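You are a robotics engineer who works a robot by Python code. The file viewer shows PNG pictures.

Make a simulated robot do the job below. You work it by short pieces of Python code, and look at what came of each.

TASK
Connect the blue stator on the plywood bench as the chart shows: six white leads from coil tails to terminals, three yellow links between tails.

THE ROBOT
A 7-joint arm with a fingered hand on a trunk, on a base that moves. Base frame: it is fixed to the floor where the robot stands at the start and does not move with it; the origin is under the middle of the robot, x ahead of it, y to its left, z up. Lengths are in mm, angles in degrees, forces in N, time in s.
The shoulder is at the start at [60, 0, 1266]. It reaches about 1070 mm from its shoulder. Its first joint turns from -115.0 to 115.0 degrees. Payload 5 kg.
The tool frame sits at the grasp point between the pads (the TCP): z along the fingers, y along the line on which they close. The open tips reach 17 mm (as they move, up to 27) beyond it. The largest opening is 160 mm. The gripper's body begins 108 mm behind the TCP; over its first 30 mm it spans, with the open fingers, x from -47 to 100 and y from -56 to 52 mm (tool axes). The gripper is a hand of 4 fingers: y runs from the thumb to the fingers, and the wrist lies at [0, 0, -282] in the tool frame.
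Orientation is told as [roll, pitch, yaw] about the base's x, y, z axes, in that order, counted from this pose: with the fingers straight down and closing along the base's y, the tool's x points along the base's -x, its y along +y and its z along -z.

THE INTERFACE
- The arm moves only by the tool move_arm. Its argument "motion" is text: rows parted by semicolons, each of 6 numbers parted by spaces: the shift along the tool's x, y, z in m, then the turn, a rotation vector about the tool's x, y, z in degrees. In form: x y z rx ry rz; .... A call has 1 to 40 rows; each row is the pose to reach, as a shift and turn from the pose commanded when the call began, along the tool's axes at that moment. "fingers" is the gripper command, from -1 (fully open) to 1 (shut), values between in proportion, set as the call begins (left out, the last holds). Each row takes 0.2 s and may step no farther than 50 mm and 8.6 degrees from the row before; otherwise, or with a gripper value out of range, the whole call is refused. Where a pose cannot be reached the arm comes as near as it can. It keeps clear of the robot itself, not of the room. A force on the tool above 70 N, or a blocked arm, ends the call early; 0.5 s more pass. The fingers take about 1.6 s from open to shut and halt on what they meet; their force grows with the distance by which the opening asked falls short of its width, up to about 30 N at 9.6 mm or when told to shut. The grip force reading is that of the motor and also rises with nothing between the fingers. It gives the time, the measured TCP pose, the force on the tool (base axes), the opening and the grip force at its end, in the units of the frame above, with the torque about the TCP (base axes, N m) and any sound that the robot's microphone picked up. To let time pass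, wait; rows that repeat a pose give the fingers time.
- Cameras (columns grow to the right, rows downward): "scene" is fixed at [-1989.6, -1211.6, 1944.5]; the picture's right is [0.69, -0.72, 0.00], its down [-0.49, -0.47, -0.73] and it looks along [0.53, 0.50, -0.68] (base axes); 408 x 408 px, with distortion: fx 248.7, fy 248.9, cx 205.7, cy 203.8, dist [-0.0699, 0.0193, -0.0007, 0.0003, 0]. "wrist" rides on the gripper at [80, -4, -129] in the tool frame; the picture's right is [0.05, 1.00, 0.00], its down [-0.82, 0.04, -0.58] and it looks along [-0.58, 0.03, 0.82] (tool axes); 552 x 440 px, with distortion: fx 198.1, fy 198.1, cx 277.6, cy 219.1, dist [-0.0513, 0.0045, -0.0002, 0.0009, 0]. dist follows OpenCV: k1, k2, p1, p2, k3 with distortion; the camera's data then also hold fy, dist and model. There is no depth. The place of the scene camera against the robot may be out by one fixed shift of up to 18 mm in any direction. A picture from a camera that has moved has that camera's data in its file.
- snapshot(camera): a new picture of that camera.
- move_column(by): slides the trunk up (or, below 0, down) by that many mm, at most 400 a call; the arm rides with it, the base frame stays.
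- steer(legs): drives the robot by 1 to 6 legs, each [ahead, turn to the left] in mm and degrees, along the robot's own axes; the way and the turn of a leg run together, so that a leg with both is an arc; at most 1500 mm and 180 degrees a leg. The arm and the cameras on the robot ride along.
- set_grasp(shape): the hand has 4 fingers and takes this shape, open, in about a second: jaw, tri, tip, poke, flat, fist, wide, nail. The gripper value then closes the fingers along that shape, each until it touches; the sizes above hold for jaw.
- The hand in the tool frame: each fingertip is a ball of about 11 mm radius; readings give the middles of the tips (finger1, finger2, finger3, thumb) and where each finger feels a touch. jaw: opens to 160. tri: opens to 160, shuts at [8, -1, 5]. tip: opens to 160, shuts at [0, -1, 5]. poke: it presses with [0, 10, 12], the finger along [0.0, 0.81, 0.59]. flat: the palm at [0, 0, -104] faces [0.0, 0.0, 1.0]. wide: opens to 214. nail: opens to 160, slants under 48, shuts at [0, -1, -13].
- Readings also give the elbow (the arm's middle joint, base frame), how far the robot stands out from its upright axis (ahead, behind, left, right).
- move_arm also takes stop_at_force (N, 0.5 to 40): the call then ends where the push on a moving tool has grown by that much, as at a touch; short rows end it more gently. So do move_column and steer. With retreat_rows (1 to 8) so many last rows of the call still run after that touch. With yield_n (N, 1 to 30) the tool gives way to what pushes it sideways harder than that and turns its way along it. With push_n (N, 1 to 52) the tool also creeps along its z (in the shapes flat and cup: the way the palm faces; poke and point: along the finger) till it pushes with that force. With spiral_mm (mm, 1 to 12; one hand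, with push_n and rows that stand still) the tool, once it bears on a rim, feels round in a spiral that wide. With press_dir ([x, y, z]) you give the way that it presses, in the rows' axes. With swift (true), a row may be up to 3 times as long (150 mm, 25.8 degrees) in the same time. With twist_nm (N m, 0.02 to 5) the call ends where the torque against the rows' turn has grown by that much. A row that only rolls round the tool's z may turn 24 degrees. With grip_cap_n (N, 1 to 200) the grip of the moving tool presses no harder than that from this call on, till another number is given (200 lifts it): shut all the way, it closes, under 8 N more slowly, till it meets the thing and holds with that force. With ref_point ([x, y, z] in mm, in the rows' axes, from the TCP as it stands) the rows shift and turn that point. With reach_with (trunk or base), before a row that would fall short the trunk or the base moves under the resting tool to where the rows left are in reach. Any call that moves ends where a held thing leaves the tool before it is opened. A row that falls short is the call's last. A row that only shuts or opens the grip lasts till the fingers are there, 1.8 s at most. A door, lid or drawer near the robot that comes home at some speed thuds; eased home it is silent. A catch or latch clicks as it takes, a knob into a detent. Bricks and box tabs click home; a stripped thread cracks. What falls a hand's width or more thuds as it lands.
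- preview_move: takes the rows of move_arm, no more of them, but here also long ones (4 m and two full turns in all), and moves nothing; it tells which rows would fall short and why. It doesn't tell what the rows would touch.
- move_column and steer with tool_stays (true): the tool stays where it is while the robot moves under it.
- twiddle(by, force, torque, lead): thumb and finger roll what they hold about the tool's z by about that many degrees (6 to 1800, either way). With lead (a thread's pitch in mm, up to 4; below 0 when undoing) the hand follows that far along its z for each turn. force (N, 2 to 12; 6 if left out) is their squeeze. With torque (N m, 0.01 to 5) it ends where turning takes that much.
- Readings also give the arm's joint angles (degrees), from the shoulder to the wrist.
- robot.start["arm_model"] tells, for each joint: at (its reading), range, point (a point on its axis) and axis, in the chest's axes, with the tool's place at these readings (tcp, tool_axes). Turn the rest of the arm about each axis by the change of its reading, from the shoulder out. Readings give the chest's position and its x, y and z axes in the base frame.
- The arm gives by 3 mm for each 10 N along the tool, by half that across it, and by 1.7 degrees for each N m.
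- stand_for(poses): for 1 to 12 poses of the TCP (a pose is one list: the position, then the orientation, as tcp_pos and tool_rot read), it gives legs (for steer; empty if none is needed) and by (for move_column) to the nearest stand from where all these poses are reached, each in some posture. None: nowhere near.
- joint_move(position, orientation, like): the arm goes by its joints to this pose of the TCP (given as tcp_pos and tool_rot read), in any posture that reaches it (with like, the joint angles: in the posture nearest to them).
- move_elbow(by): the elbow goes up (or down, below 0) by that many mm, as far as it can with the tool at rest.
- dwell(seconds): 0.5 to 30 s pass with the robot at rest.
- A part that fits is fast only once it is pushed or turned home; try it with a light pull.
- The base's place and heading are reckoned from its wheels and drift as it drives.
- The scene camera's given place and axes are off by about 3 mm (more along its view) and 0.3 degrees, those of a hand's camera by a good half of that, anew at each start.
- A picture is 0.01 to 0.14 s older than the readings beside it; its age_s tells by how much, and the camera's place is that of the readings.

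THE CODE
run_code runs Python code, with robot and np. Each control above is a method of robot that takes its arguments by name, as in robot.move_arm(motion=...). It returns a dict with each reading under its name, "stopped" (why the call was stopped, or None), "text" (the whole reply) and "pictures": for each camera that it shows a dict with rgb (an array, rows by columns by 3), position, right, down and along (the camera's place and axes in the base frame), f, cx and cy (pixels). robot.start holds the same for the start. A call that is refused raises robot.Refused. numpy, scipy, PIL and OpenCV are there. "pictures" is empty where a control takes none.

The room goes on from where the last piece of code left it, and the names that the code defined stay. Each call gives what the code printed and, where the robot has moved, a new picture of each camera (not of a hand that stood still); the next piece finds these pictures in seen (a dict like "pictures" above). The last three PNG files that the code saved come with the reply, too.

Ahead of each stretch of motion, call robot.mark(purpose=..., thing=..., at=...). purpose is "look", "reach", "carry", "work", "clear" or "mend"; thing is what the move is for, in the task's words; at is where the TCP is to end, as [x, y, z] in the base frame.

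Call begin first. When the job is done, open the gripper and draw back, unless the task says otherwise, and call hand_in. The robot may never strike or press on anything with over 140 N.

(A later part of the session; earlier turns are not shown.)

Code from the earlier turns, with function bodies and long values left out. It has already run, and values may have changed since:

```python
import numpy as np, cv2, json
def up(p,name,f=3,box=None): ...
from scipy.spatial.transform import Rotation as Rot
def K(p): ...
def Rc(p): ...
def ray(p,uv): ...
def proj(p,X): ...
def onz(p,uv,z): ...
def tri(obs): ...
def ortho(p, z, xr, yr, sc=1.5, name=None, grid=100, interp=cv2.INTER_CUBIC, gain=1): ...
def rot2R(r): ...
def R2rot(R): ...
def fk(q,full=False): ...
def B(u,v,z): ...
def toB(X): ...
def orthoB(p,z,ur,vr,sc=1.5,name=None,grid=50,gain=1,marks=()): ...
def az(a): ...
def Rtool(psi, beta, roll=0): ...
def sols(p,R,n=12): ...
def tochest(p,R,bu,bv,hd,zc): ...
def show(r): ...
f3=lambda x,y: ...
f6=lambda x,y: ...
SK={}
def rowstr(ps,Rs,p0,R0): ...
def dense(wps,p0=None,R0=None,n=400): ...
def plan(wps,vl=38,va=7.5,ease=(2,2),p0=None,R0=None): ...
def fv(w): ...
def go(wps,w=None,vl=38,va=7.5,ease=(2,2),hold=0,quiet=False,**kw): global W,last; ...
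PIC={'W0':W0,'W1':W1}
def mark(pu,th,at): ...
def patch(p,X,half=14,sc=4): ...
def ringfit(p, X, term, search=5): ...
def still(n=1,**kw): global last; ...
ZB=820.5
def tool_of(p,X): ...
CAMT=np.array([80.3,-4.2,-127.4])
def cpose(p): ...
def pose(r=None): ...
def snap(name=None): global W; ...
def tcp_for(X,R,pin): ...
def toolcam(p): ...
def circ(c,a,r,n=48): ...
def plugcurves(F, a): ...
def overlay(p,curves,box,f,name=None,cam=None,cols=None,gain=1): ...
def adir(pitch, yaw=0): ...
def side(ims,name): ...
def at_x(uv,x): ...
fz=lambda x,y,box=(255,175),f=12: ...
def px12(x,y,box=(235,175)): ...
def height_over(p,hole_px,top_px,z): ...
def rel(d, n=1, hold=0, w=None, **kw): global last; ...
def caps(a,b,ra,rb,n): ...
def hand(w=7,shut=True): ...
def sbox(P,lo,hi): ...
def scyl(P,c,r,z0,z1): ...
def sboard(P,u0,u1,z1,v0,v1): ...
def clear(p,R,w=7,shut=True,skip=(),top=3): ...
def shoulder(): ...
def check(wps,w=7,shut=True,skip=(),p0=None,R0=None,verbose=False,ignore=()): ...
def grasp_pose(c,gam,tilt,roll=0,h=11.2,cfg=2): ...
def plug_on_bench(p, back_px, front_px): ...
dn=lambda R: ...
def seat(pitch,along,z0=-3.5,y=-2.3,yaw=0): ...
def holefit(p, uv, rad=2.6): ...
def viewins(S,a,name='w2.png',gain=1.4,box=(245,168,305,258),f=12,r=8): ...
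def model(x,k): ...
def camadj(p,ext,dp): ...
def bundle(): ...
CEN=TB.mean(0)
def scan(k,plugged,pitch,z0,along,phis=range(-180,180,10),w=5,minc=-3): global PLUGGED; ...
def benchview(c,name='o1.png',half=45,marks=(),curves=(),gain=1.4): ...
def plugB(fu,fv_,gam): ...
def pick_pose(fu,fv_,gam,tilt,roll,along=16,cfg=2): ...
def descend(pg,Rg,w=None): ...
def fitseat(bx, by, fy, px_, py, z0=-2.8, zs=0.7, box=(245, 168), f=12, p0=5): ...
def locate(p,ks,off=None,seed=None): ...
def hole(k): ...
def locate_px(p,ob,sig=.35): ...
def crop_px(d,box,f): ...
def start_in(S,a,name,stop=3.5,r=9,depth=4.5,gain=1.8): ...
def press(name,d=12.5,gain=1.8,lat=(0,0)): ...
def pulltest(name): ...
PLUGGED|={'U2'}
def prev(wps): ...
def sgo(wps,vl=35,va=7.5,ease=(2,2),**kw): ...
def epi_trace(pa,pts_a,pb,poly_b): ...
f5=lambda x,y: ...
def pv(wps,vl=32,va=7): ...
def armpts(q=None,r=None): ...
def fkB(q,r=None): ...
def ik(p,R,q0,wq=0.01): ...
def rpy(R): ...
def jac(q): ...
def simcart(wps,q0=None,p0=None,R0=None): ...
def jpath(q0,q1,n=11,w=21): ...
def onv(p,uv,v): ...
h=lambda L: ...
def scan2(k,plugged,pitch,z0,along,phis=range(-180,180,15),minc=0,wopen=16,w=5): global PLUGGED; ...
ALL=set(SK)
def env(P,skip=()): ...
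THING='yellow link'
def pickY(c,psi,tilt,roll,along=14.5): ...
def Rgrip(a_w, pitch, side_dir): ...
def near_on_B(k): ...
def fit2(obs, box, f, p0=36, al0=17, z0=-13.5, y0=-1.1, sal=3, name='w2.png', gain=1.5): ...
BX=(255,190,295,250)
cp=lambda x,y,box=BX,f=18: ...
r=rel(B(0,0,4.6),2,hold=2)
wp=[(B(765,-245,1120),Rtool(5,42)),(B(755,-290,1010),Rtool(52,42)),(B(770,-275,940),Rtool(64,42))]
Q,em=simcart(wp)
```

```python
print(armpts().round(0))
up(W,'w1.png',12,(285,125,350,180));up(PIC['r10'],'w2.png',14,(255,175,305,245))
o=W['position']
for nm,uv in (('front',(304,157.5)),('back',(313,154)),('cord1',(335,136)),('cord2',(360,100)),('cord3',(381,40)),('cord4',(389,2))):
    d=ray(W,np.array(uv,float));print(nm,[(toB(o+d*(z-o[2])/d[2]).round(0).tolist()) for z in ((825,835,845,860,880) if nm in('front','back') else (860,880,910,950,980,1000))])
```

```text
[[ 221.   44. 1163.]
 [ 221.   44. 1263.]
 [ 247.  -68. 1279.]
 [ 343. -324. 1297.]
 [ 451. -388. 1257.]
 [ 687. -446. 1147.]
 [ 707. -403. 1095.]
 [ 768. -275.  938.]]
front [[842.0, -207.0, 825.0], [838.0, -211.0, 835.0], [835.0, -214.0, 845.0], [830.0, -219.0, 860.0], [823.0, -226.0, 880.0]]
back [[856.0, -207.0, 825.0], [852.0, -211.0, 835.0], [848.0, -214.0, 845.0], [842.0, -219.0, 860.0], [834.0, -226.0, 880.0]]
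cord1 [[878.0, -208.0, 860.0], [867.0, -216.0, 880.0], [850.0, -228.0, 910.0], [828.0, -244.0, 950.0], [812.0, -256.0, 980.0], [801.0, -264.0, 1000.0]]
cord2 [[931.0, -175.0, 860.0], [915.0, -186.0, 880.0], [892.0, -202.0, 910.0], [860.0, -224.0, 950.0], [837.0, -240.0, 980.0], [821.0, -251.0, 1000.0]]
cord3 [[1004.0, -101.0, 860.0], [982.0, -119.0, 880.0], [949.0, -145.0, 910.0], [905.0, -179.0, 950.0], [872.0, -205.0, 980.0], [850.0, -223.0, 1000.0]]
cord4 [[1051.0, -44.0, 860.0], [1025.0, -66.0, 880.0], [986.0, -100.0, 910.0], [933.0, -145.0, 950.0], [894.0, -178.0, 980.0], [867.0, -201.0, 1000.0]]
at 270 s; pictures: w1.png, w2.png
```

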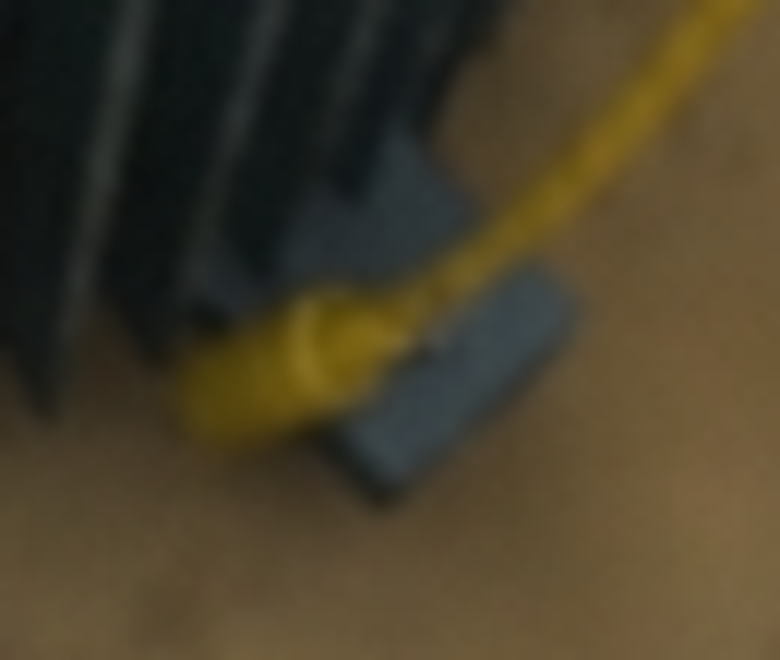

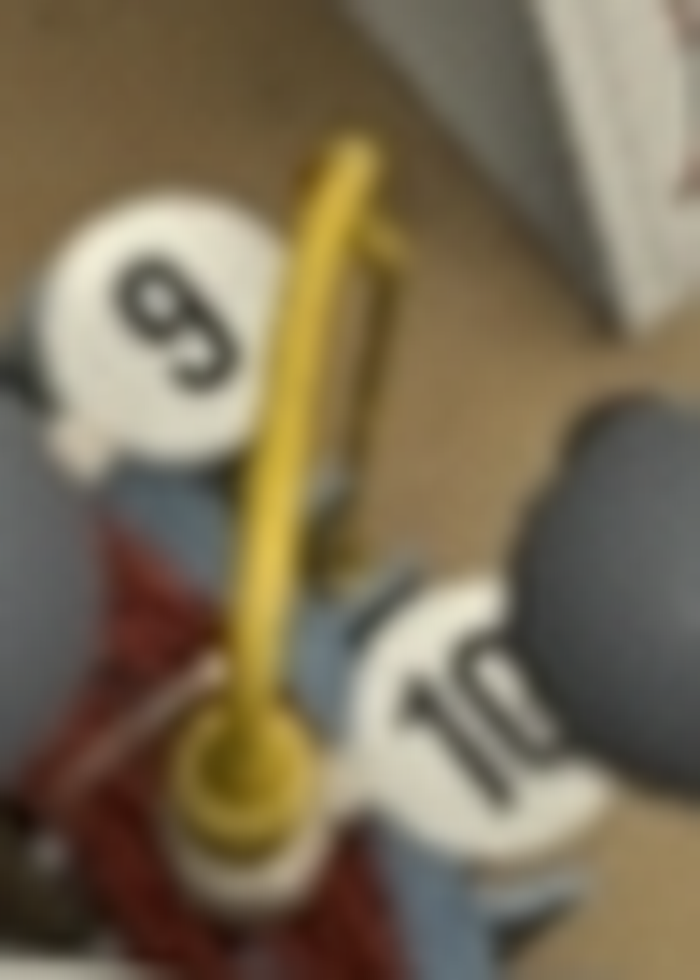

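```python
c1=lambda x,y:cp(x,y,(285,125),12);c2=lambda x,y:cp(x,y,(255,175),14)
for nm,A_,B_ in (('back',c1(335,345),c2(335,548)),('front',c1(225,405),c2(322,575))):
    X,e=tri([(W,A_),(PIC['r10'],B_)])[:2];print(nm,toB(X).round(1),np.round(e,1).tolist())
X=epi_trace(W,[(322,149),(335,136),(348,120),(360,100),(372,70),(381,40),(389,2)],PIC['r10'],[c2(340,540),c2(355,450),c2(375,330),c2(390,255),c2(350,205),c2(320,180),c2(350,145)])
im=orthoB(W,828,(790,910),(-260,-140),7,None,grid=10,gain=2.0);im.save('o1.png')
```

```text
back [ 848.1 -214.8  848.8] [[1.5, -0.2], [0.2, 0.8]]
front [ 844.1 -211.9  833.1] [[4.7, -0.8], [0.9, 2.5]]
[ 853. -220.  865.] 0.1 | [ 857. -224.  899.] 0.0 | [ 858. -226.  928.] 0.0 | [ 859. -225.  953.] 0.1 | [ 860. -220.  974.] 0.1 | [ 860. -214.  990.] 0.3 | [ 855. -211. 1009.] 0.0 |
at 270 s; pictures: o1.png
```

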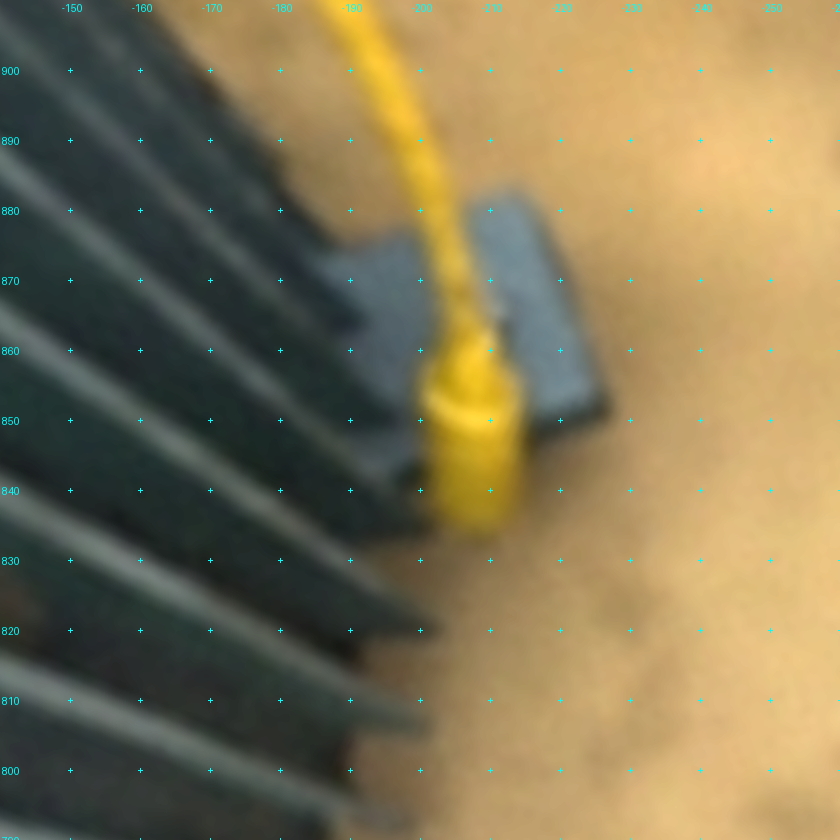

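```python
print('poster corner',toB(onz(PIC['r10'],(299.5,196.5),ZB)).round(0),toB(onz(PIC['h10'],(297,197.5),ZB)).round(0),toB(onz(W,(337,204),ZB)).round(0))
print('top corner',toB(tri([(PIC['r10'],(258,52.5)),(PIC['h10'],(224,10))])[0]).round(0))
o=W['position'];df=ray(W,c1(222,408));db=ray(W,c1(335,343))
fr=o+df*(830-o[2])/df[2]
from scipy.optimize import brentq
ks=np.linspace(200,290,400);dd=[abs(np.linalg.norm(o+db*k-fr)-26) for k in ks[:int(np.argmin([np.linalg.norm(o+db*k-fr) for k in ks]))]];bk=o+db*ks[int(np.argmin(dd))]
aw=(fr-bk)/26;print(toB(fr).round(1),toB(bk).round(1),toB(aw).round(2))
_env1=env
def env(P,skip=()):
    E=_env1(P,skip);E['stator']=scyl(P,CEN,109,820,965);return E
gp=bk+aw*7;out=[]
CORD=np.array([[853,-220,865],[857,-224,899],[858,-226,928],[859,-225,953],[860,-220,974],[860,-214,990],[855,-211,1009]],float)
for ph_ in range(70,116,5):
  for be in range(25,66,5):
    for ro in (-5,0,5,10):
        R=Rtool(ph_,be,ro);p=gp-R@np.array([0,-1.5,-11.5]);c=clear(p,R,15,False,top=3)
        at=R.T@aw;pit=np.degrees(np.arctan2(at[2],-at[0]));yaw=np.degrees(np.arcsin(at[1]))
        cc=np.linalg.norm(CORD-toB(p+R@CAMT),axis=1).min()-25
        out.append((min(c[0][0],cc+4),ph_,be,ro,int(pit),int(yaw),c[:2],int(cc),int(np.linalg.norm(p-282*R[:,2]-shoulder()))))
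out.sort(key=lambda x:-x[0])
for x in out[:14]: print(x)
```

```text
poster corner [ 857. -290.  820.] [ 855. -292.  820.] [ 858. -285.  820.]
top corner [1006. -290. 1081.]
[ 838.2 -209.6  830. ] [ 844.  -216.1  854.6] [-0.22  0.25 -0.94]
(-2.2, 110, 25, 10, 83, -16, [(-2.2, 'cam', 'stator'), (-1.7, 'palm', 'poster')], 27, 749)
(-2.3, 105, 25, 10, 83, -18, [(-2.3, 'cam', 'stator'), (-0.4, 'cam', 'coil')], 27, 740)
(-3.2, 100, 25, 10, 82, -19, [(-3.2, 'cam', 'coil'), (-2.3, 'cam', 'stator')], 26, 731)
(-4.4, 90, 30, 10, 75, -22, [(-4.4, 'f3', 'poster'), (-0.5, 'cam', 'stator')], 21, 726)
(-4.8, 105, 25, 5, 82, -13, [(-4.8, 'palm', 'poster'), (-3.9, 'cam', 'coil')], 17, 754)
(-4.9, 100, 30, 10, 77, -19, [(-4.9, 'f3', 'poster'), (0.8, 'cam', 'stator')], 21, 748)
(-5.3, 95, 30, 10, 76, -21, [(-5.3, 'f3', 'poster'), (0.0, 'cam', 'stator')], 21, 737)
(-5.5, 100, 25, 5, 82, -14, [(-5.5, 'cam', 'coil'), (-2.9, 'palm', 'poster')], 16, 745)
(-5.5, 115, 25, 10, 84, -14, [(-5.5, 'f1', 'stator'), (-2.6, 'palm', 'poster')], 28, 757)
(-5.9, 95, 25, 10, 81, -21, [(-5.9, 'cam', 'coil'), (-2.3, 'cam', 'stator')], 26, 721)
(-6.3, 110, 25, 5, 83, -11, [(-6.3, 'palm', 'poster'), (-2.1, 'cam', 'coil')], 18, 761)
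(-6.4, 115, 25, 0, 83, -5, [(-6.4, 'palm', 'poster'), (-4.8, 'cam', 'coil')], 11, 781)
(-6.5, 90, 25, 0, 79, -12, [(-6.5, 'cam', 'coil'), (-5.2, 'f3', 'poster')], 6, 745)
(-6.5, 105, 30, 10, 78, -18, [(-6.5, 'palm', 'poster'), (1.9, 'cam', 'stator')], 22, 759)
at 270 s; pictures: none, as the robot has not moved
```

```python
obs=[('r10',(258,52.3)),('h10',(224.2,9)),('h11',(334.8,102.5)),('c3c',(395.3,128.8)),('c3',(454.8,79.8)),('cy3',(233.5,69)),('r11',(512,99.5)),('r3',(489.5,11))]
X,e=tri([(PIC[k],uv) for k,uv in obs])[:2];print(toB(X).round(1),np.round(e,1).tolist())
obs=[('r10',(299.5,196.5)),('h10',(297,197.5)),('h11',(333.5,267)),('c3c',(341,287)),('r11',(361,203)),('r3',(370,197))]
X2,e=tri([(PIC[k],uv) for k,uv in obs])[:2];print(toB(X2).round(1),np.round(e,1).tolist())
```

```text
[1003.3 -288.4 1083.4] [[0.1, 0.7], [0.3, 0.4], [-0.6, 0.7], [0.2, -1.0], [1.3, 0.5], [-0.5, 0.6], [-0.0, 0.1], [1.1, -1.6]]
[ 856.3 -291.5  816.4] [[0.5, 0.5], [-0.8, 0.8], [-0.3, 0.9], [1.2, -1.1], [0.2, 0.2], [0.5, -0.3]]
at 270 s; pictures: none, as the robot has not moved
```

```python
_env2=env
def env(P,skip=()):
    E=_env2(P,skip);E['poster']=sboard(P,858,1003,1083,-720,-288);return E
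obs=[('h11',None)]
out=[]
for ph_ in range(70,116,5):
  for be in range(25,66,5):
    for ro in (-5,0,5,10):
        R=Rtool(ph_,be,ro);p=gp-R@np.array([0,-1.5,-11.5]);c=clear(p,R,15,False,top=3)
        at=R.T@aw;pit=np.degrees(np.arctan2(at[2],-at[0]));yaw=np.degrees(np.arcsin(at[1]))
        cc=np.linalg.norm(CORD-toB(p+R@CAMT),axis=1).min()-25
        out.append((round(min(c[0][0],cc+4),1),ph_,be,ro,int(pit),int(yaw),c[:3],int(cc),int(np.linalg.norm(p-282*R[:,2]-shoulder()))))
out.sort(key=lambda x:-x[0])
for x in out[:25]: print(x)
```

```text
(3.1, 110, 30, 10, 78, -16, [(3.1, 'cam', 'stator'), (8.1, 'f3', 'poster'), (13.9, 'cam', 'coil')], 22, 769)
(2.5, 110, 30, 5, 78, -11, [(2.5, 'palm', 'poster'), (2.8, 'cam', 'stator'), (9.6, 'cam', 'coil')], 11, 780)
(2.3, 105, 30, 5, 77, -13, [(2.3, 'cam', 'stator'), (4.5, 'f3', 'poster'), (8.2, 'cam', 'coil')], 10, 771)
(1.9, 100, 30, 5, 77, -14, [(1.9, 'cam', 'stator'), (2.9, 'f3', 'poster'), (6.7, 'cam', 'coil')], 10, 762)
(1.9, 105, 30, 10, 78, -18, [(1.9, 'cam', 'stator'), (7.2, 'f3', 'poster'), (11.4, 'cam', 'coil')], 22, 759)
(1.5, 95, 30, 5, 76, -16, [(1.5, 'cam', 'stator'), (2.1, 'f3', 'poster'), (5.4, 'cam', 'coil')], 9, 752)
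(0.9, 105, 35, 10, 73, -18, [(0.9, 'f3', 'poster'), (5.4, 'f2', 'stator'), (13.9, 'thumb', 'bench')], 19, 778)
(0.8, 100, 30, 10, 77, -19, [(0.8, 'cam', 'stator'), (6.6, 'f3', 'poster'), (8.9, 'cam', 'coil')], 21, 748)
(0.7, 100, 30, 0, 76, -10, [(0.7, 'f3', 'poster'), (1.9, 'f3', 'bench'), (2.4, 'cam', 'stator')], 0, 777)
(0.4, 110, 35, 10, 73, -16, [(0.4, 'f3', 'poster'), (3.9, 'f2', 'stator'), (13.9, 'thumb', 'bench')], 19, 788)
(0.0, 95, 30, 10, 76, -21, [(0.0, 'cam', 'stator'), (4.1, 'f3', 'poster'), (6.4, 'cam', 'coil')], 21, 737)
(0.0, 100, 35, 10, 72, -19, [(0.0, 'f3', 'poster'), (6.9, 'f2', 'stator'), (13.9, 'thumb', 'bench')], 19, 766)
(-0.5, 90, 30, 5, 75, -17, [(-0.5, 'f3', 'poster'), (1.3, 'cam', 'stator'), (4.1, 'cam', 'coil')], 9, 742)
(-0.5, 90, 30, 10, 75, -22, [(-0.5, 'cam', 'stator'), (2.6, 'f3', 'poster'), (3.9, 'cam', 'coil')], 21, 726)
(-0.6, 105, 30, 0, 77, -8, [(-0.6, 'palm', 'poster'), (1.9, 'f3', 'bench'), (2.5, 'cam', 'stator')], 0, 785)
(-0.8, 85, 30, 10, 74, -23, [(-0.8, 'cam', 'stator'), (0.2, 'f3', 'poster'), (1.6, 'cam', 'coil')], 20, 715)
(-1.2, 90, 35, 10, 70, -22, [(-1.2, 'f3', 'poster'), (4.3, 'thumb', 'stator'), (13.9, 'thumb', 'bench')], 19, 742)
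(-1.4, 95, 35, 10, 71, -21, [(-1.4, 'f3', 'poster'), (6.0, 'thumb', 'stator'), (13.9, 'thumb', 'bench')], 19, 754)
(-1.7, 95, 30, 0, 75, -11, [(-1.7, 'f3', 'poster'), (1.9, 'f3', 'bench'), (2.3, 'cam', 'stator')], -1, 768)
(-2.0, 110, 30, 0, 78, -7, [(-2.0, 'palm', 'poster'), (1.9, 'f3', 'bench'), (2.5, 'cam', 'stator')], 0, 793)
(-2.1, 110, 25, 5, 83, -11, [(-2.1, 'cam', 'coil'), (-0.5, 'cam', 'stator'), (10.3, 'cam', 'tails')], 18, 761)
(-2.2, 110, 25, 10, 83, -16, [(-2.2, 'cam', 'stator'), (2.6, 'cam', 'coil'), (11.2, 'cam', 'tags')], 27, 749)
(-2.3, 105, 25, 10, 83, -18, [(-2.3, 'cam', 'stator'), (-0.4, 'cam', 'coil'), (9.3, 'cam', 'tails')], 27, 740)
(-2.3, 115, 30, 5, 78, -10, [(-2.3, 'f1', 'stator'), (1.6, 'palm', 'poster'), (11.2, 'cam', 'coil')], 11, 788)
(-2.7, 85, 30, 5, 73, -18, [(-2.7, 'f3', 'poster'), (1.1, 'cam', 'stator'), (2.9, 'cam', 'coil')], 8, 731)
at 270 s; pictures: none, as the robot has not moved
```

```python
def cordclear(p,R,C,w=15,shut=False,parts=('palm','cam','wrist','f1','f3')):
    H=hand(w,shut);best=(999,'')
    for k in parts:
        P=toB(p+H[k][:,:3]@R.T);d=(np.linalg.norm(P[:,None]-C[None],axis=2)-H[k][:,3:4]-2).min();best=min(best,(round(float(d),1),k))
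    return best
def densify(C,step=4):
    s=np.r_[0,np.cumsum(np.linalg.norm(np.diff(C,axis=0),axis=1))];ss=np.arange(0,s[-1],step);return np.stack([np.interp(ss,s,C[:,i]) for i in range(3)],1)
CD=densify(CORD);out=[]
for ps in range(-110,-70,5):
  for be in (28,32,36,40):
    for ro in (0,5,10):
        R=Rtool(ps,-be,ro);p=gp-R@np.array([0,-1.5,-12.5]);c=clear(p,R,16,False,top=3)
        at=R.T@aw;pit=np.degrees(np.arctan2(at[2],-at[0]));yaw=np.degrees(np.arcsin(at[1]))
        cc=cordclear(p,R,CD);wd=int(np.linalg.norm(p-282*R[:,2]-shoulder()))
        out.append((round(min(c[0][0],cc[0]+3,(782-wd)/3),1),ps,be,ro,int(pit),int(yaw),c[:3],cc,wd))
out.sort(key=lambda x:-x[0])
for x in out[:12]: print(x)
def scan3(k,plugged,pitch,along=18,phis=range(-180,180,15),minc=0):
    global PLUGGED
    old=PLUGGED;PLUGGED=set(plugged)-{k};F_,a_=seat(pitch,along,-12.5);o=[]
    for ph in phis:
        R=Rtool(ph,90-pitch);p=SK[k]-R@F_
        c=min([clear(p+[0,0,dz],R,7,True,top=1)[0] for dz in (0,12)]+[clear(p,R,17,False,top=1)[0]]);wd=np.linalg.norm(p-282*R[:,2]-shoulder())
        if c[0]>minc: o.append('%d:%.0f%s'%(ph,c[0],'' if 325<wd<775 else '(wd%d)'%wd))
    PLUGGED=old;print(k,'pitch',pitch,' '.join(o))
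for k in ('4','5','6','8'):
    for pt in (115,130,140): scan3(k,PLUGGED if k=='4' else ALL,pt)
```

```text
(1.3, -90, 32, 5, 107, 7, [(3.2, 'f2', 'stator'), (5.4, 'palm', 'poster'), (11.0, 'f1', 'bench')], (2.8, 'palm'), 778)
(0.1, -90, 32, 0, 107, 12, [(0.1, 'f1', 'bench'), (3.2, 'f2', 'stator'), (12.6, 'palm', 'poster')], (2.7, 'palm'), 761)
(0.1, -85, 32, 0, 106, 11, [(0.1, 'f1', 'bench'), (4.7, 'f2', 'stator'), (6.3, 'palm', 'poster')], (1.1, 'palm'), 771)
(0.1, -80, 32, 0, 105, 10, [(0.1, 'f1', 'bench'), (0.2, 'palm', 'poster'), (6.3, 'f2', 'stator')], (-0.3, 'palm'), 781)
(-0.9, -90, 28, 5, 103, 7, [(3.2, 'f2', 'stator'), (7.7, 'palm', 'poster'), (12.7, 'f1', 'bench')], (-3.9, 'palm'), 768)
(-1.0, -90, 28, 0, 103, 12, [(1.9, 'f1', 'bench'), (3.2, 'f2', 'stator'), (15.4, 'palm', 'poster')], (-4.0, 'palm'), 751)
(-1.3, -95, 40, 5, 116, 9, [(0.0, 'f3', 'stator'), (6.7, 'thumb', 'poster'), (7.6, 'f1', 'bench')], (18.3, 'palm'), 786)
(-1.3, -90, 28, 10, 103, 3, [(0.0, 'palm', 'poster'), (2.0, 'f3', 'stator'), (13.5, 'thumb', 'bench')], (-0.7, 'palm'), 786)
(-1.5, -95, 36, 5, 112, 9, [(-1.5, 'f3', 'stator'), (9.2, 'f1', 'bench'), (9.9, 'palm', 'poster')], (11.3, 'palm'), 777)
(-1.6, -95, 32, 0, 108, 14, [(-1.6, 'f3', 'stator'), (0.1, 'f1', 'bench'), (12.2, 'f3', 'box')], (4.3, 'palm'), 751)
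(-1.6, -95, 36, 0, 112, 14, [(-1.6, 'f1', 'bench'), (-0.1, 'f3', 'stator'), (12.4, 'f3', 'box')], (11.4, 'palm'), 761)
(-1.6, -90, 36, 0, 111, 12, [(-1.6, 'f1', 'bench'), (3.1, 'f2', 'stator'), (9.7, 'palm', 'poster')], (9.8, 'palm'), 772)
4 pitch 115 -180:8 -165:8 -150:8 -135:8 -120:7 60:1 75:8 90:8 105:8 120:8 135:8 150:8 165:8
4 pitch 130 -180:8 -165:8 -150:8 -135:8 75:8 90:8 105:8 120:8 135:8 150:8 165:8
4 pitch 140 -180:8 -165:8 -150:8 -135:6 75:8 90:8 105:8 120:8 135:8 150:8 165:8
5 pitch 115 -180:2 105:6 120:8 135:8 150:8 165:8
5 pitch 130 -180:3 120:8 135:8 150:8 165:8
5 pitch 140 -180:4 120:2 135:8 150:8 165:8
6 pitch 115 75:6 90:8 105:8 120:8 135:8 150:2
6 pitch 130 90:8 105:8 120:8 135:8 150:3
6 pitch 140 90:2 105:8 120:8 135:8 150:4
8 pitch 115 15:6(wd777) 30:8 45:8 60:8 75:8 90:2
8 pitch 130 45:4(wd776) 60:8 75:8 90:3
8 pitch 140 60:8 75:8 90:4
at 270 s; pictures: none, as the robot has not moved
```

```python
Rp=Rtool(-87,-34,2.5);pp=gp-Rp@np.array([0,-1.5,-12.5]);ph=pp+B(-8,-26,14)
t,R=pose()
def rollz(R,deg): return R@Rot.from_rotvec([0,0,deg],degrees=True).as_matrix()
Rm=Rtool(-10,0);zm=(R[:,2]+Rp[:,2]);zm/=np.linalg.norm(zm);xm=az(-12)-zm*(az(-12)@zm);xm/=np.linalg.norm(xm);Rm=np.array([xm,np.cross(zm,xm),zm]).T
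wp=[(B(780,-272,950),Rm),(ph+B(-12,-8,35),rollz(Rp,-18)),(ph,Rp)]
check(wp,17,False);print(pv(wp));print(pv(wp+[(pp,Rp)]));Q,em=simcart(wp+[(pp,Rp)]);print(Q[::12].round(0),Q[-1].round(0),em)
P_,Rs_=plan(wp,15,4,(0,0));print(min(cordclear(p,R_,CD) for p,R_ in zip(P_,Rs_)))
```

```text
n 54 wrist dist 686 785 min at 2 [(4.8, 'thumb', 'poster', 53), (18.7, 'f1', 'bench', 53), (22.0, 'f1', 'tray', 51), (28.7, 'thumb', 'stator', 40), (37.8, 'thumb', 'tags', 36)]
(25, 'every row is in reach')
(26, 'every row is in reach')
[[ 77.  82.  60.  69. -45.  76. -27.]
 [ 73.  77.  54.  68. -41.  77.   1.]
 [ 67.  75.  47.  63. -37.  83.  26.]
 [ 60.  75.  39.  56. -35.  89.  51.]
 [ 51.  79.  32.  46. -33.  95.  77.]
 [ 41.  91.  24.  23. -35. 109.  99.]] [ 36.  98.  23.  13. -35. 112. 107.] 1.0627116506759648
(33.3, 'palm')
at 270 s; pictures: scene, wrist
```

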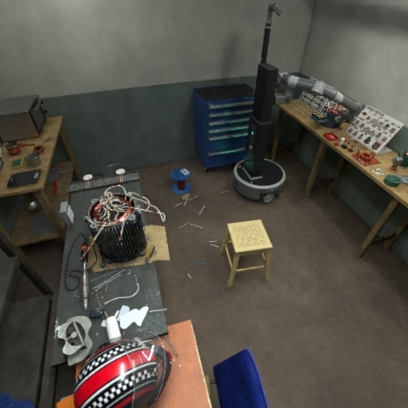

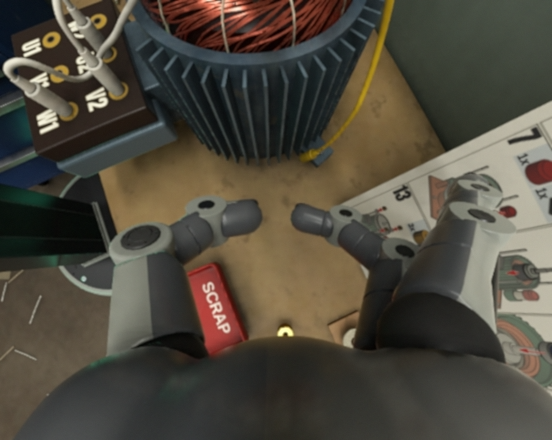

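```python
ph=pp+B(-14,-22,16)
wp=[(B(780,-268,950),Rm),(ph+B(-12,-8,35),rollz(Rp,-18)),(ph,Rp)]
check(wp,17,False)
mark('reach',THING,pp)
sgo(wp,vl=22,va=8,ease=(1,2),w=17,stop_at_force=None) if False else sgo(wp,vl=22,va=8,ease=(1,2),w=17)
snap('v10b');up(W,'w1.png',2)
uv=proj(W,gp);bx=(int(uv[0])-25,int(uv[1])-35,int(uv[0])+25,int(uv[1])+35);print(bx)
side([overlay(W,plugcurves(fr,aw),bx,14,gain=2.0),overlay(W,[],bx,14,gain=2.0)],'w2.png')
```

```text
n 54 wrist dist 686 778 min at 2 [(12.0, 'thumb', 'poster', 53), (18.1, 'f1', 'tray', 50), (20.7, 'f1', 'bench', 53), (23.8, 'thumb', 'stator', 41), (33.6, 'thumb', 'tags', 36)]
t 274.6 tcpB [ 825.5 -227.8  855.4] rot [3.0, -34.0, 62.0] F [0.1 0.  1.1] w 16.8 g 0.0 stop None
  q [40.4, 90.7, 22.1, 26.8, -30.5, 104.7, 108.9] tips [0.5, 18.3, -11.7] [0.3, -21.2, -13.6]
  rows 22 err [-0.6  1.7  1.7] [ 0.03 -0.03  0.18]
   ["joints allow a turn about the tool's z of: [70.0, -280.0]"]
  snap v10b tcp [ 825.2 -227.1  855.1]
(230, 171, 280, 241)
at 275 s; pictures: scene, wrist, w1.png, w2.png
```

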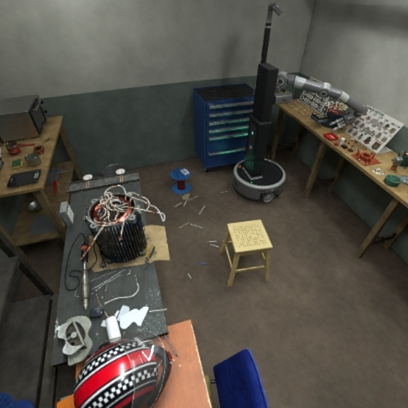

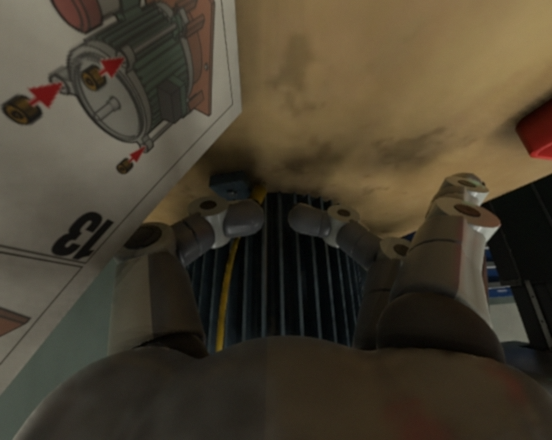

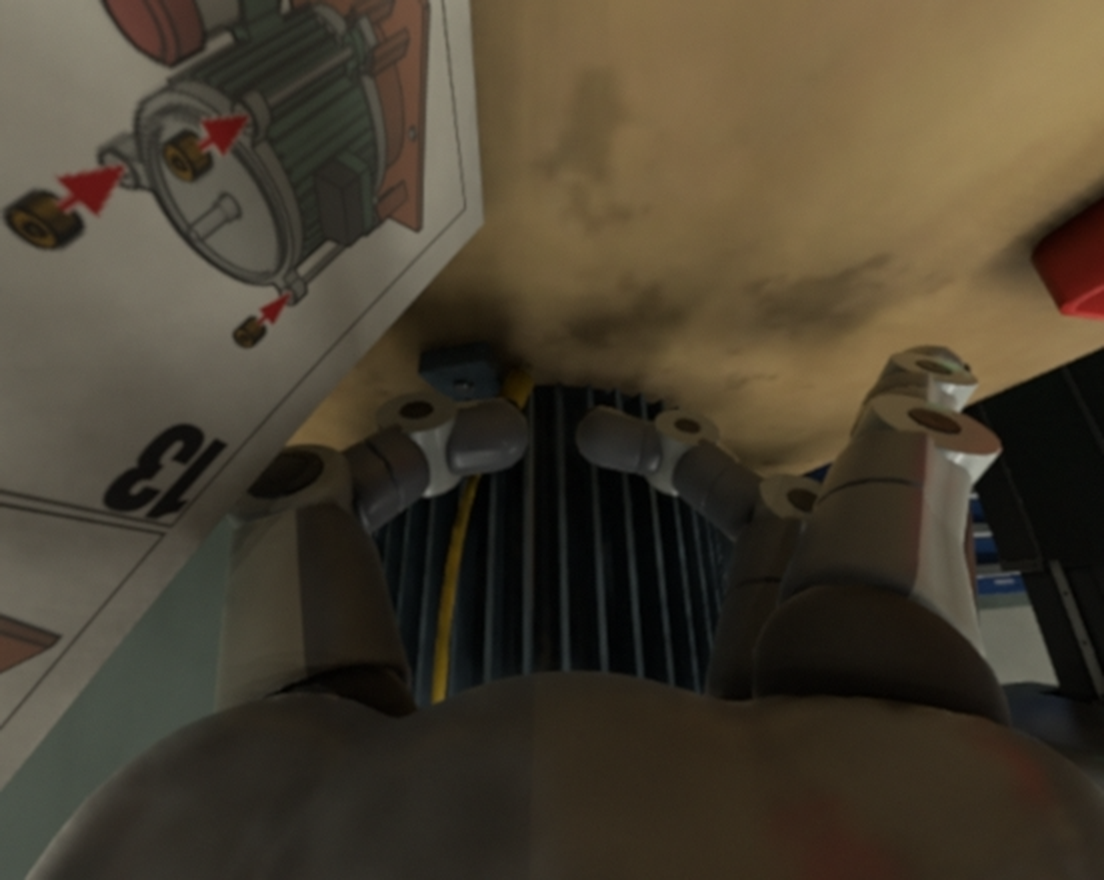

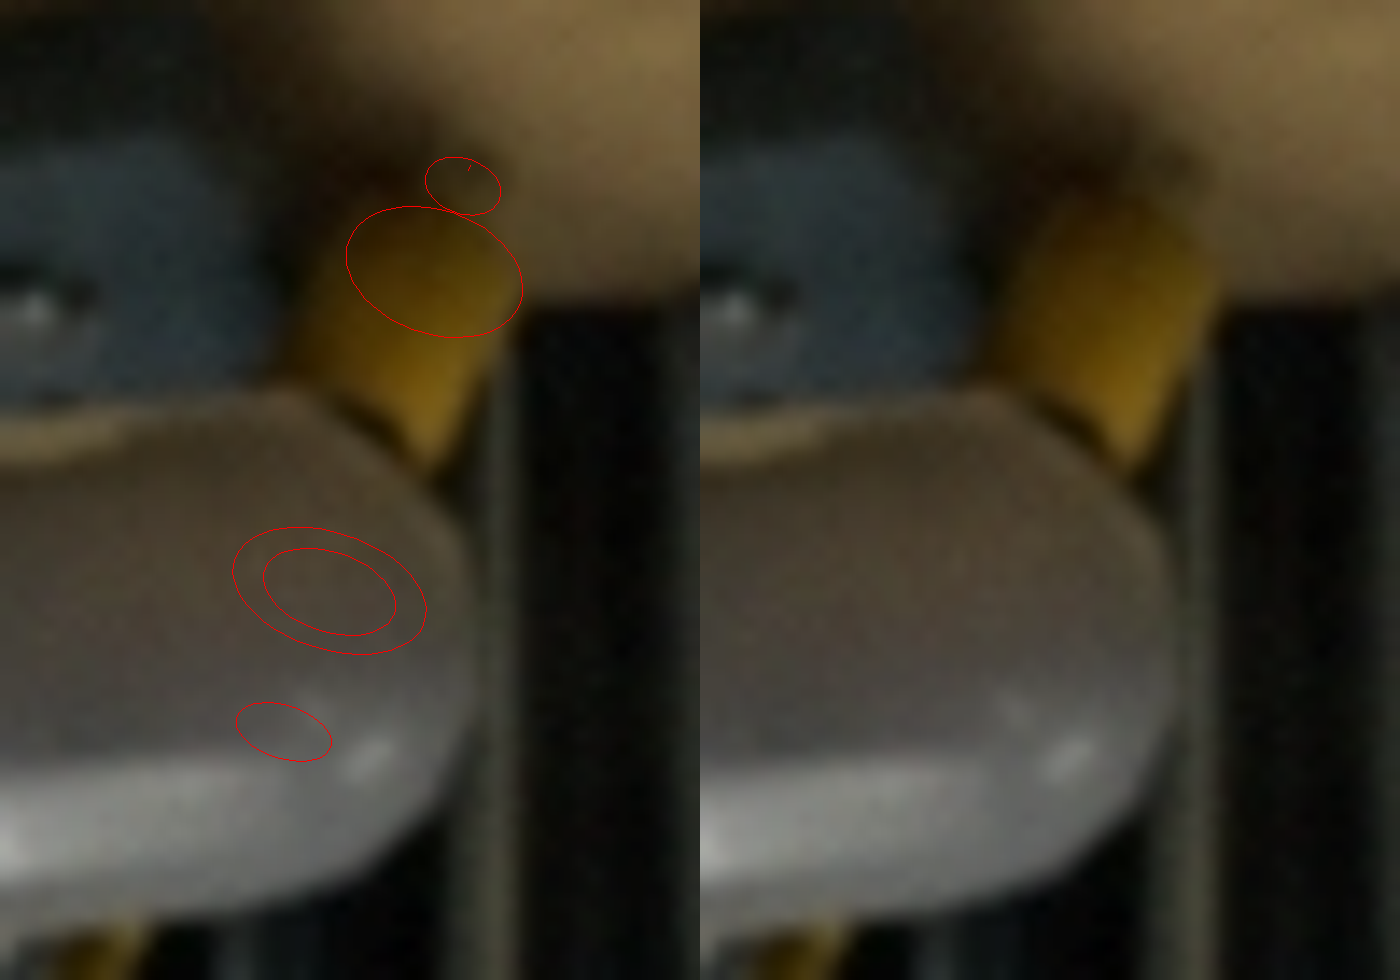

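```python
pp2=pp+B(0.8,0,0.5)
wp=[(pp2+B(-1,-17,7),Rp),(pp2,Rp)];check(wp,17,False)
sgo(wp,vl=5,va=4,ease=(0,1),stop_at_force=4)
snap('v10c');BX2=(250,180,300,250)
side([overlay(W,plugcurves(fr,aw),BX2,14,gain=2.4),overlay(W,[],BX2,14,gain=2.4)],'w2.png')
t,R=pose();print('grip pt in tool',((gp-t)@R).round(1))
```

```text
n 3 wrist dist 782 787 min at 2 [(3.2, 'palm', 'poster', 2), (4.1, 'f2', 'stator', 2), (5.2, 'f1', 'bench', 2), (27.0, 'f3', 'box', 2), (33.5, 'f1', 'tray', 0)]
Traceback (most recent call last):
  File "code164", line 3, in <module>
    sgo(wp,vl=5,va=4,ease=(0,1),stop_at_force=4)
    ~~~^^^^^^^^^^^^^^^^^^^^^^^^^^^^^^^^^^^^^^^^^
  File "code77", line 4, in sgo
    if not tx.startswith('every row'): raise RuntimeError(tx)
                                       ^^^^^^^^^^^^^^^^^^^^^^
RuntimeError: would fall short: row 3, 4, 5, 6 (row 3: the arm is stretched; short by 3.0 mm and 0.0 degrees; another posture of the arm reaches the last pose; with reach_with the robot looks for a place from which the rows are in reach)
at 275 s; pictures: scene, wrist
```

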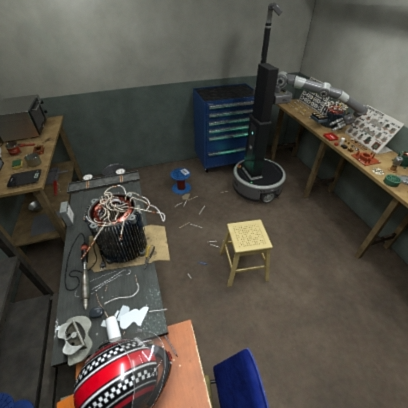

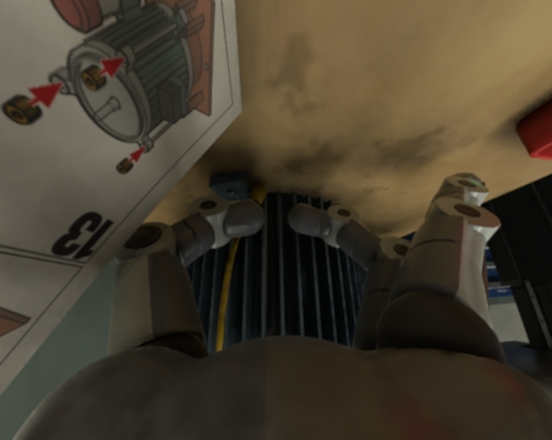

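```python
Rp=Rtool(-90,-32,1.5);pp2=gp+B(0.8,0,0.7)-Rp@np.array([0,-1.5,-12.5])
wp=[(pp2+B(-1,-17,7),Rp),(pp2,Rp)];check(wp,17,False)
sgo(wp,vl=5,va=4,ease=(0,1),stop_at_force=4)
snap('v10c');BX2=(250,180,300,250)
side([overlay(W,plugcurves(fr,aw),BX2,14,gain=2.4),overlay(W,[],BX2,14,gain=2.4)],'w2.png')
t,R=pose();print('grip pt in tool',((gp-t)@R).round(1))
```

```text
n 3 wrist dist 767 777 min at 2 [(3.2, 'f2', 'stator', 2), (4.1, 'f1', 'bench', 2), (9.0, 'thumb', 'poster', 0), (20.6, 'f3', 'box', 2), (32.6, 'f3', 'coil', 2)]
t 276.8 tcpB [ 842.4 -207.3  835.2] rot [1.5, -32.3, 59.6] F [-0.4 -0.7  0.9] w 16.8 g 0.0 stop None
  q [40.5, 88.8, 23.7, 34.0, -26.2, 93.3, 117.0] tips [0.5, 18.3, -11.7] [0.3, -21.2, -13.6]
  rows 9 err [ 0.9  0.5 -2.9] [ 0.15 -0.35 -0.11]
   ["joints allow a turn about the tool's z of: [60.0, -300.0]"]
  snap v10c tcp [ 842.3 -207.9  834.9]
grip pt in tool [ -1.5   0.1 -14.5]
at 277 s; pictures: scene, wrist, w2.png
```

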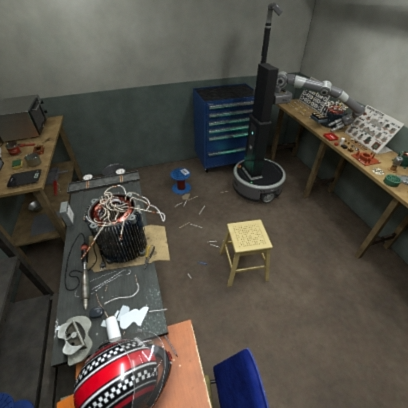

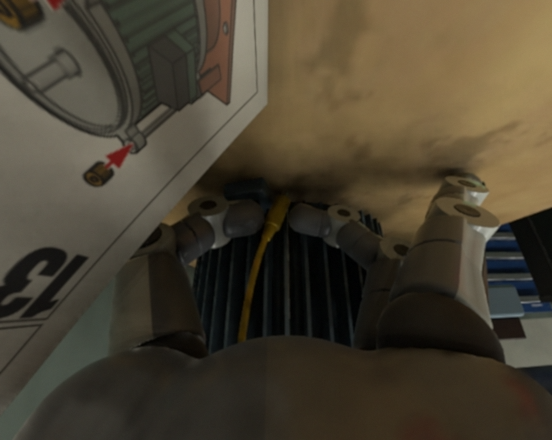

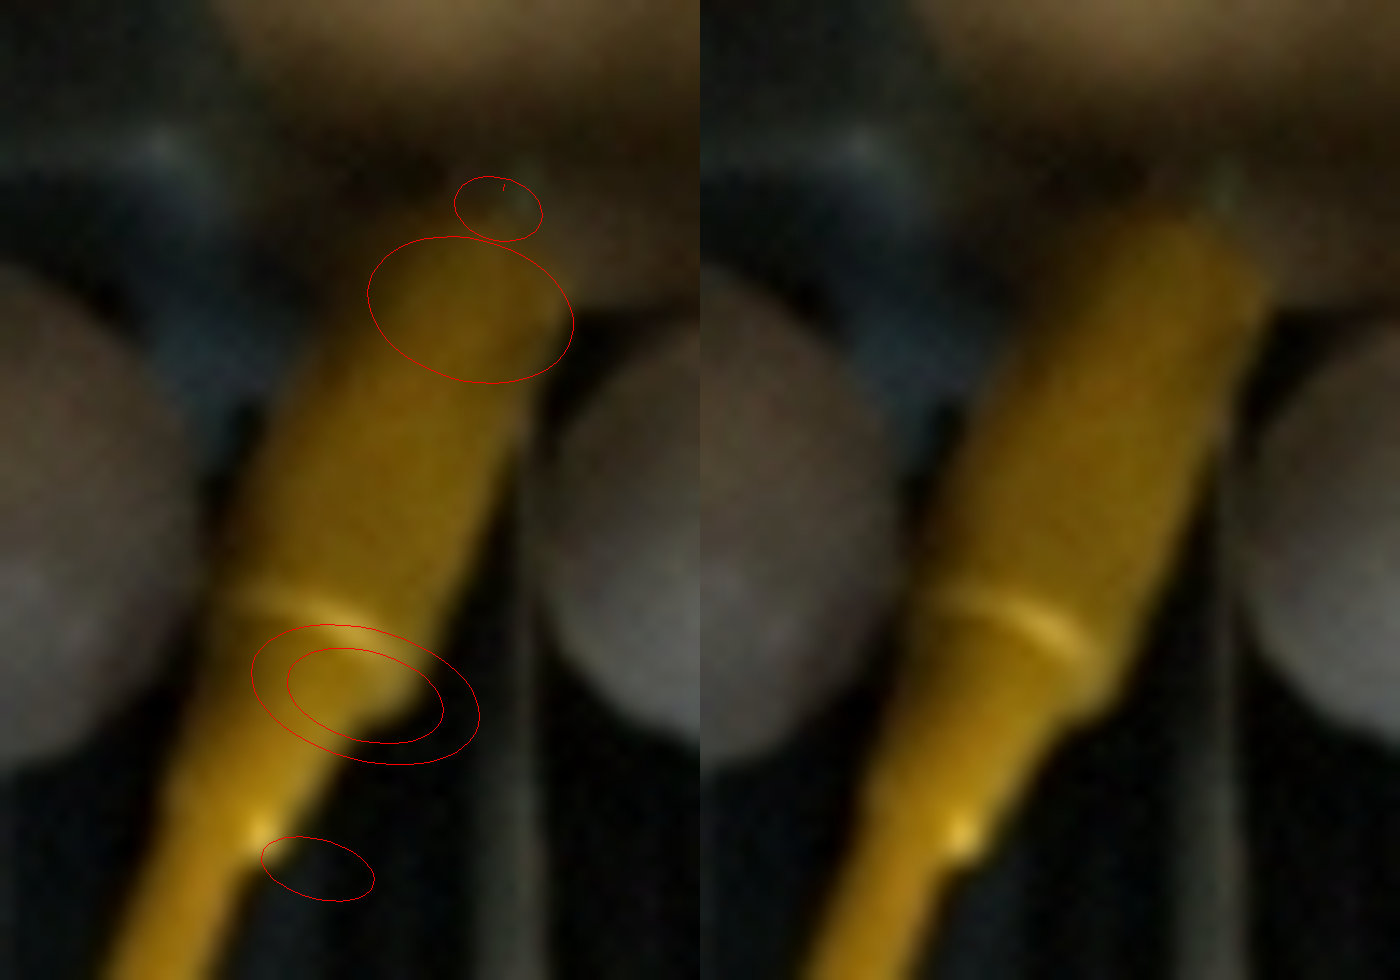

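```python
PA=PIC['v10'];obA={'back':c1(338,343),'front':c1(228,402)};obB={'back':cp(308,655,BX2,14),'front':cp(468,283,BX2,14)}
for k in obA: print(k,[np.round(x,1) for x in tri([(PA,obA[k]),(W,obB[k])])[1]])
bk=near_on_B('back');fr=near_on_B('front');aw=(fr-bk)/np.linalg.norm(fr-bk)
t,R=pose();print(toB(bk).round(1),toB(fr).round(1),np.linalg.norm(fr-bk),'tool',((bk-t)@R).round(1),((fr-t)@R).round(1))
at=R.T@aw;print(np.degrees(np.arctan2(at[2],-at[0])),np.degrees(np.arcsin(at[1])))
```

```text
back [array([ 0.5, -0.4]), array([ 0.9, -0.4])]
front [array([-0.4,  0.4]), array([-0.9,  0.4])]
[ 846.8 -214.9  852. ] [ 838.3 -209.2  828. ] 26.1295837607109 tool [ -3.2  -4.1 -18.3] [4.9 3.8 5.2]
108.89473322595771 17.596458574419877
at 277 s; pictures: none, as the robot has not moved
```

```python
t,R=pose();R2=Rtool(-90,-32,3.5);p2=t+R@np.array([-0.5,5,2.0])
print(clear(p2,R2,17,False),pv([(p2,R2)]))
go([(p2,R2)],vl=3,va=2,ease=(0,0),stop_at_force=4,quiet=True)
still(2,fingers=1,grip_cap_n=20)
snap('v10d');side([overlay(W,[],BX2,14,gain=2.4)],'w2.png')
```

```text
[(1.7, 'f2', 'stator'), (3.8, 'f1', 'bench'), (8.4, 'palm', 'poster')] (1, 'every row is in reach')
   ['touch: [-, -, -, [6.7, -20.9, -1.5]]', "joints allow a turn about the tool's z of: [60.0, -300.0]"]
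t 279.1 tcpB [ 838.7 -206.2  834.8] rot [4.2, -31.9, 58.3] F [-0.8  0.6  1.3] w 6.8 g 19.8 stop None
  q [39.5, 89.4, 22.4, 32.1, -27.4, 96.2, 117.2] tips [-0.2, 12.9, -12.4] [-0.5, -15.8, -15.1]
   ['touch: [[35.5, 108.5, 5.1], [0.1, 6.4, -12.0], -, [0.0, -6.5, -15.0]]']
  snap v10d tcp [ 836.8 -206.8  835.5]
at 279 s; pictures: scene, wrist, w2.png
```

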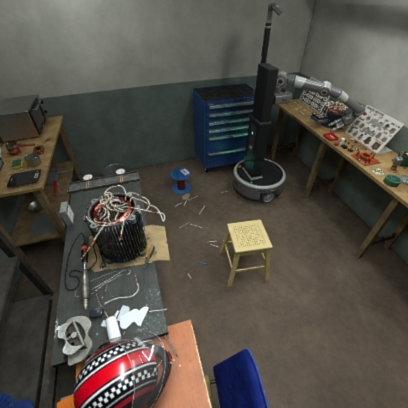

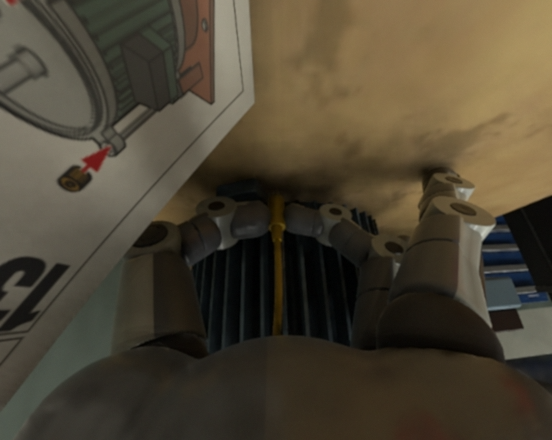

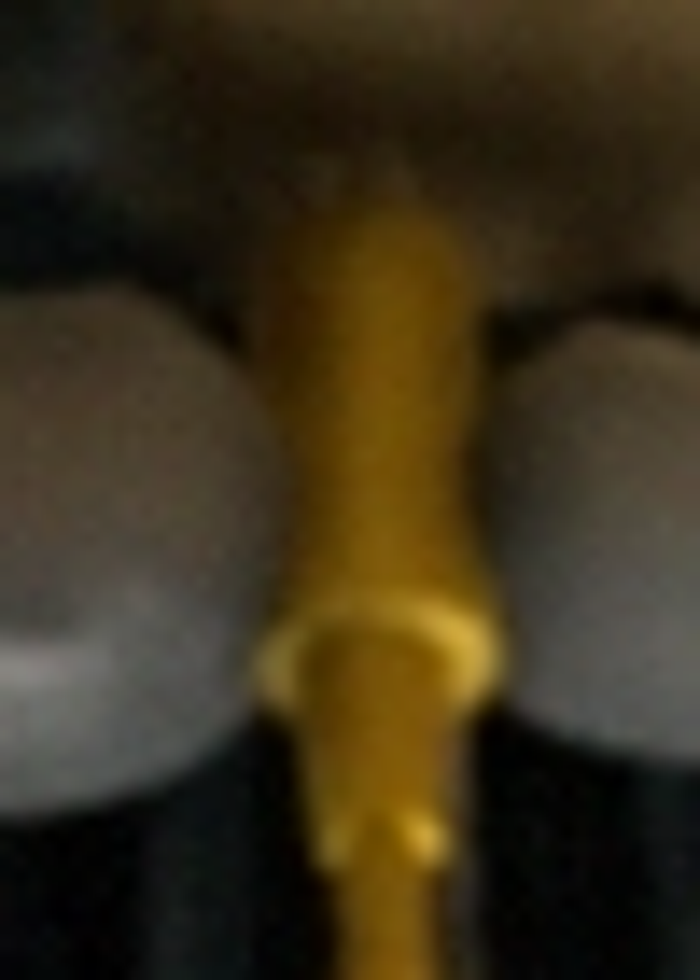

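```python
wp=[(B(818,-236,872),Rtool(-90,-30,3)),(B(795,-272,1010),Rtool(-85,-22)),(B(815,-245,1140),Rtool(-50,-10)),(B(848,-150,1172),Rtool(15,-5)),(B(840,-35,1128),Rtool(85,-19))]
check(wp,7);print(pv(wp));Q,em=simcart(wp);print(Q[::12].round(0),Q[-1].round(0),em)
mark('carry',THING,wp[-1][0])
sgo(wp,vl=28,va=7,ease=(2,2))
snap('c4');up(W,'w1.png',2);BX3=(250,160,300,250);side([overlay(W,[],BX3,12,gain=1.4)],'w2.png')
```

```text
n 71 wrist dist 640 766 min at 70 [(1.3, 'f1', 'bench', 0), (10.2, 'f3', 'stator', 0), (18.4, 'thumb', 'poster', 2), (25.2, 'f3', 'box', 0), (39.3, 'f1', 'tray', 3)]
(33, 'every row is in reach')
[[ 41.  87.  22.  35. -27.  95. 117.]
 [ 47.  67.  22.  55. -29.  90. 117.]
 [ 43.  55.  23.  57. -39.  99. 100.]
 [ 38.  50.  26.  57. -48. 102.  77.]
 [ 35.  48.  30.  59. -53. 102.  56.]
 [ 33.  46.  34.  65. -58.  98.  36.]
 [ 28.  44.  36.  71. -65.  96.  19.]
 [ 25.  43.  38.  81. -71.  89.   6.]] [ 24.  43.  38.  82. -71.  88.   5.] 0.005302989133737601
t 286.4 tcpB [ 840.1  -32.9 1125.9] rot [0.2, -19.4, -124.8] F [ 1.  -0.3  0.3] w 6.5 g 19.9 stop None
  q [25.2, 43.2, 40.0, 82.3, -73.1, 88.3, 6.0] tips [-0.2, 12.9, -12.4] [-0.5, -15.8, -15.1]
  rows 34 err [ 0.1  2.1 -2.1] [-0.44  0.07 -0.23]
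   ['touch: [-, [0.2, 4.9, -13.6], -, [-0.1, -5.6, -13.7]]', "joints allow a turn about the tool's z of: [170.0, -180.0]"]
  snap c4 tcp [ 840.   -31.5 1125.8]
at 286 s; pictures: scene, wrist, w1.png, w2.png
```

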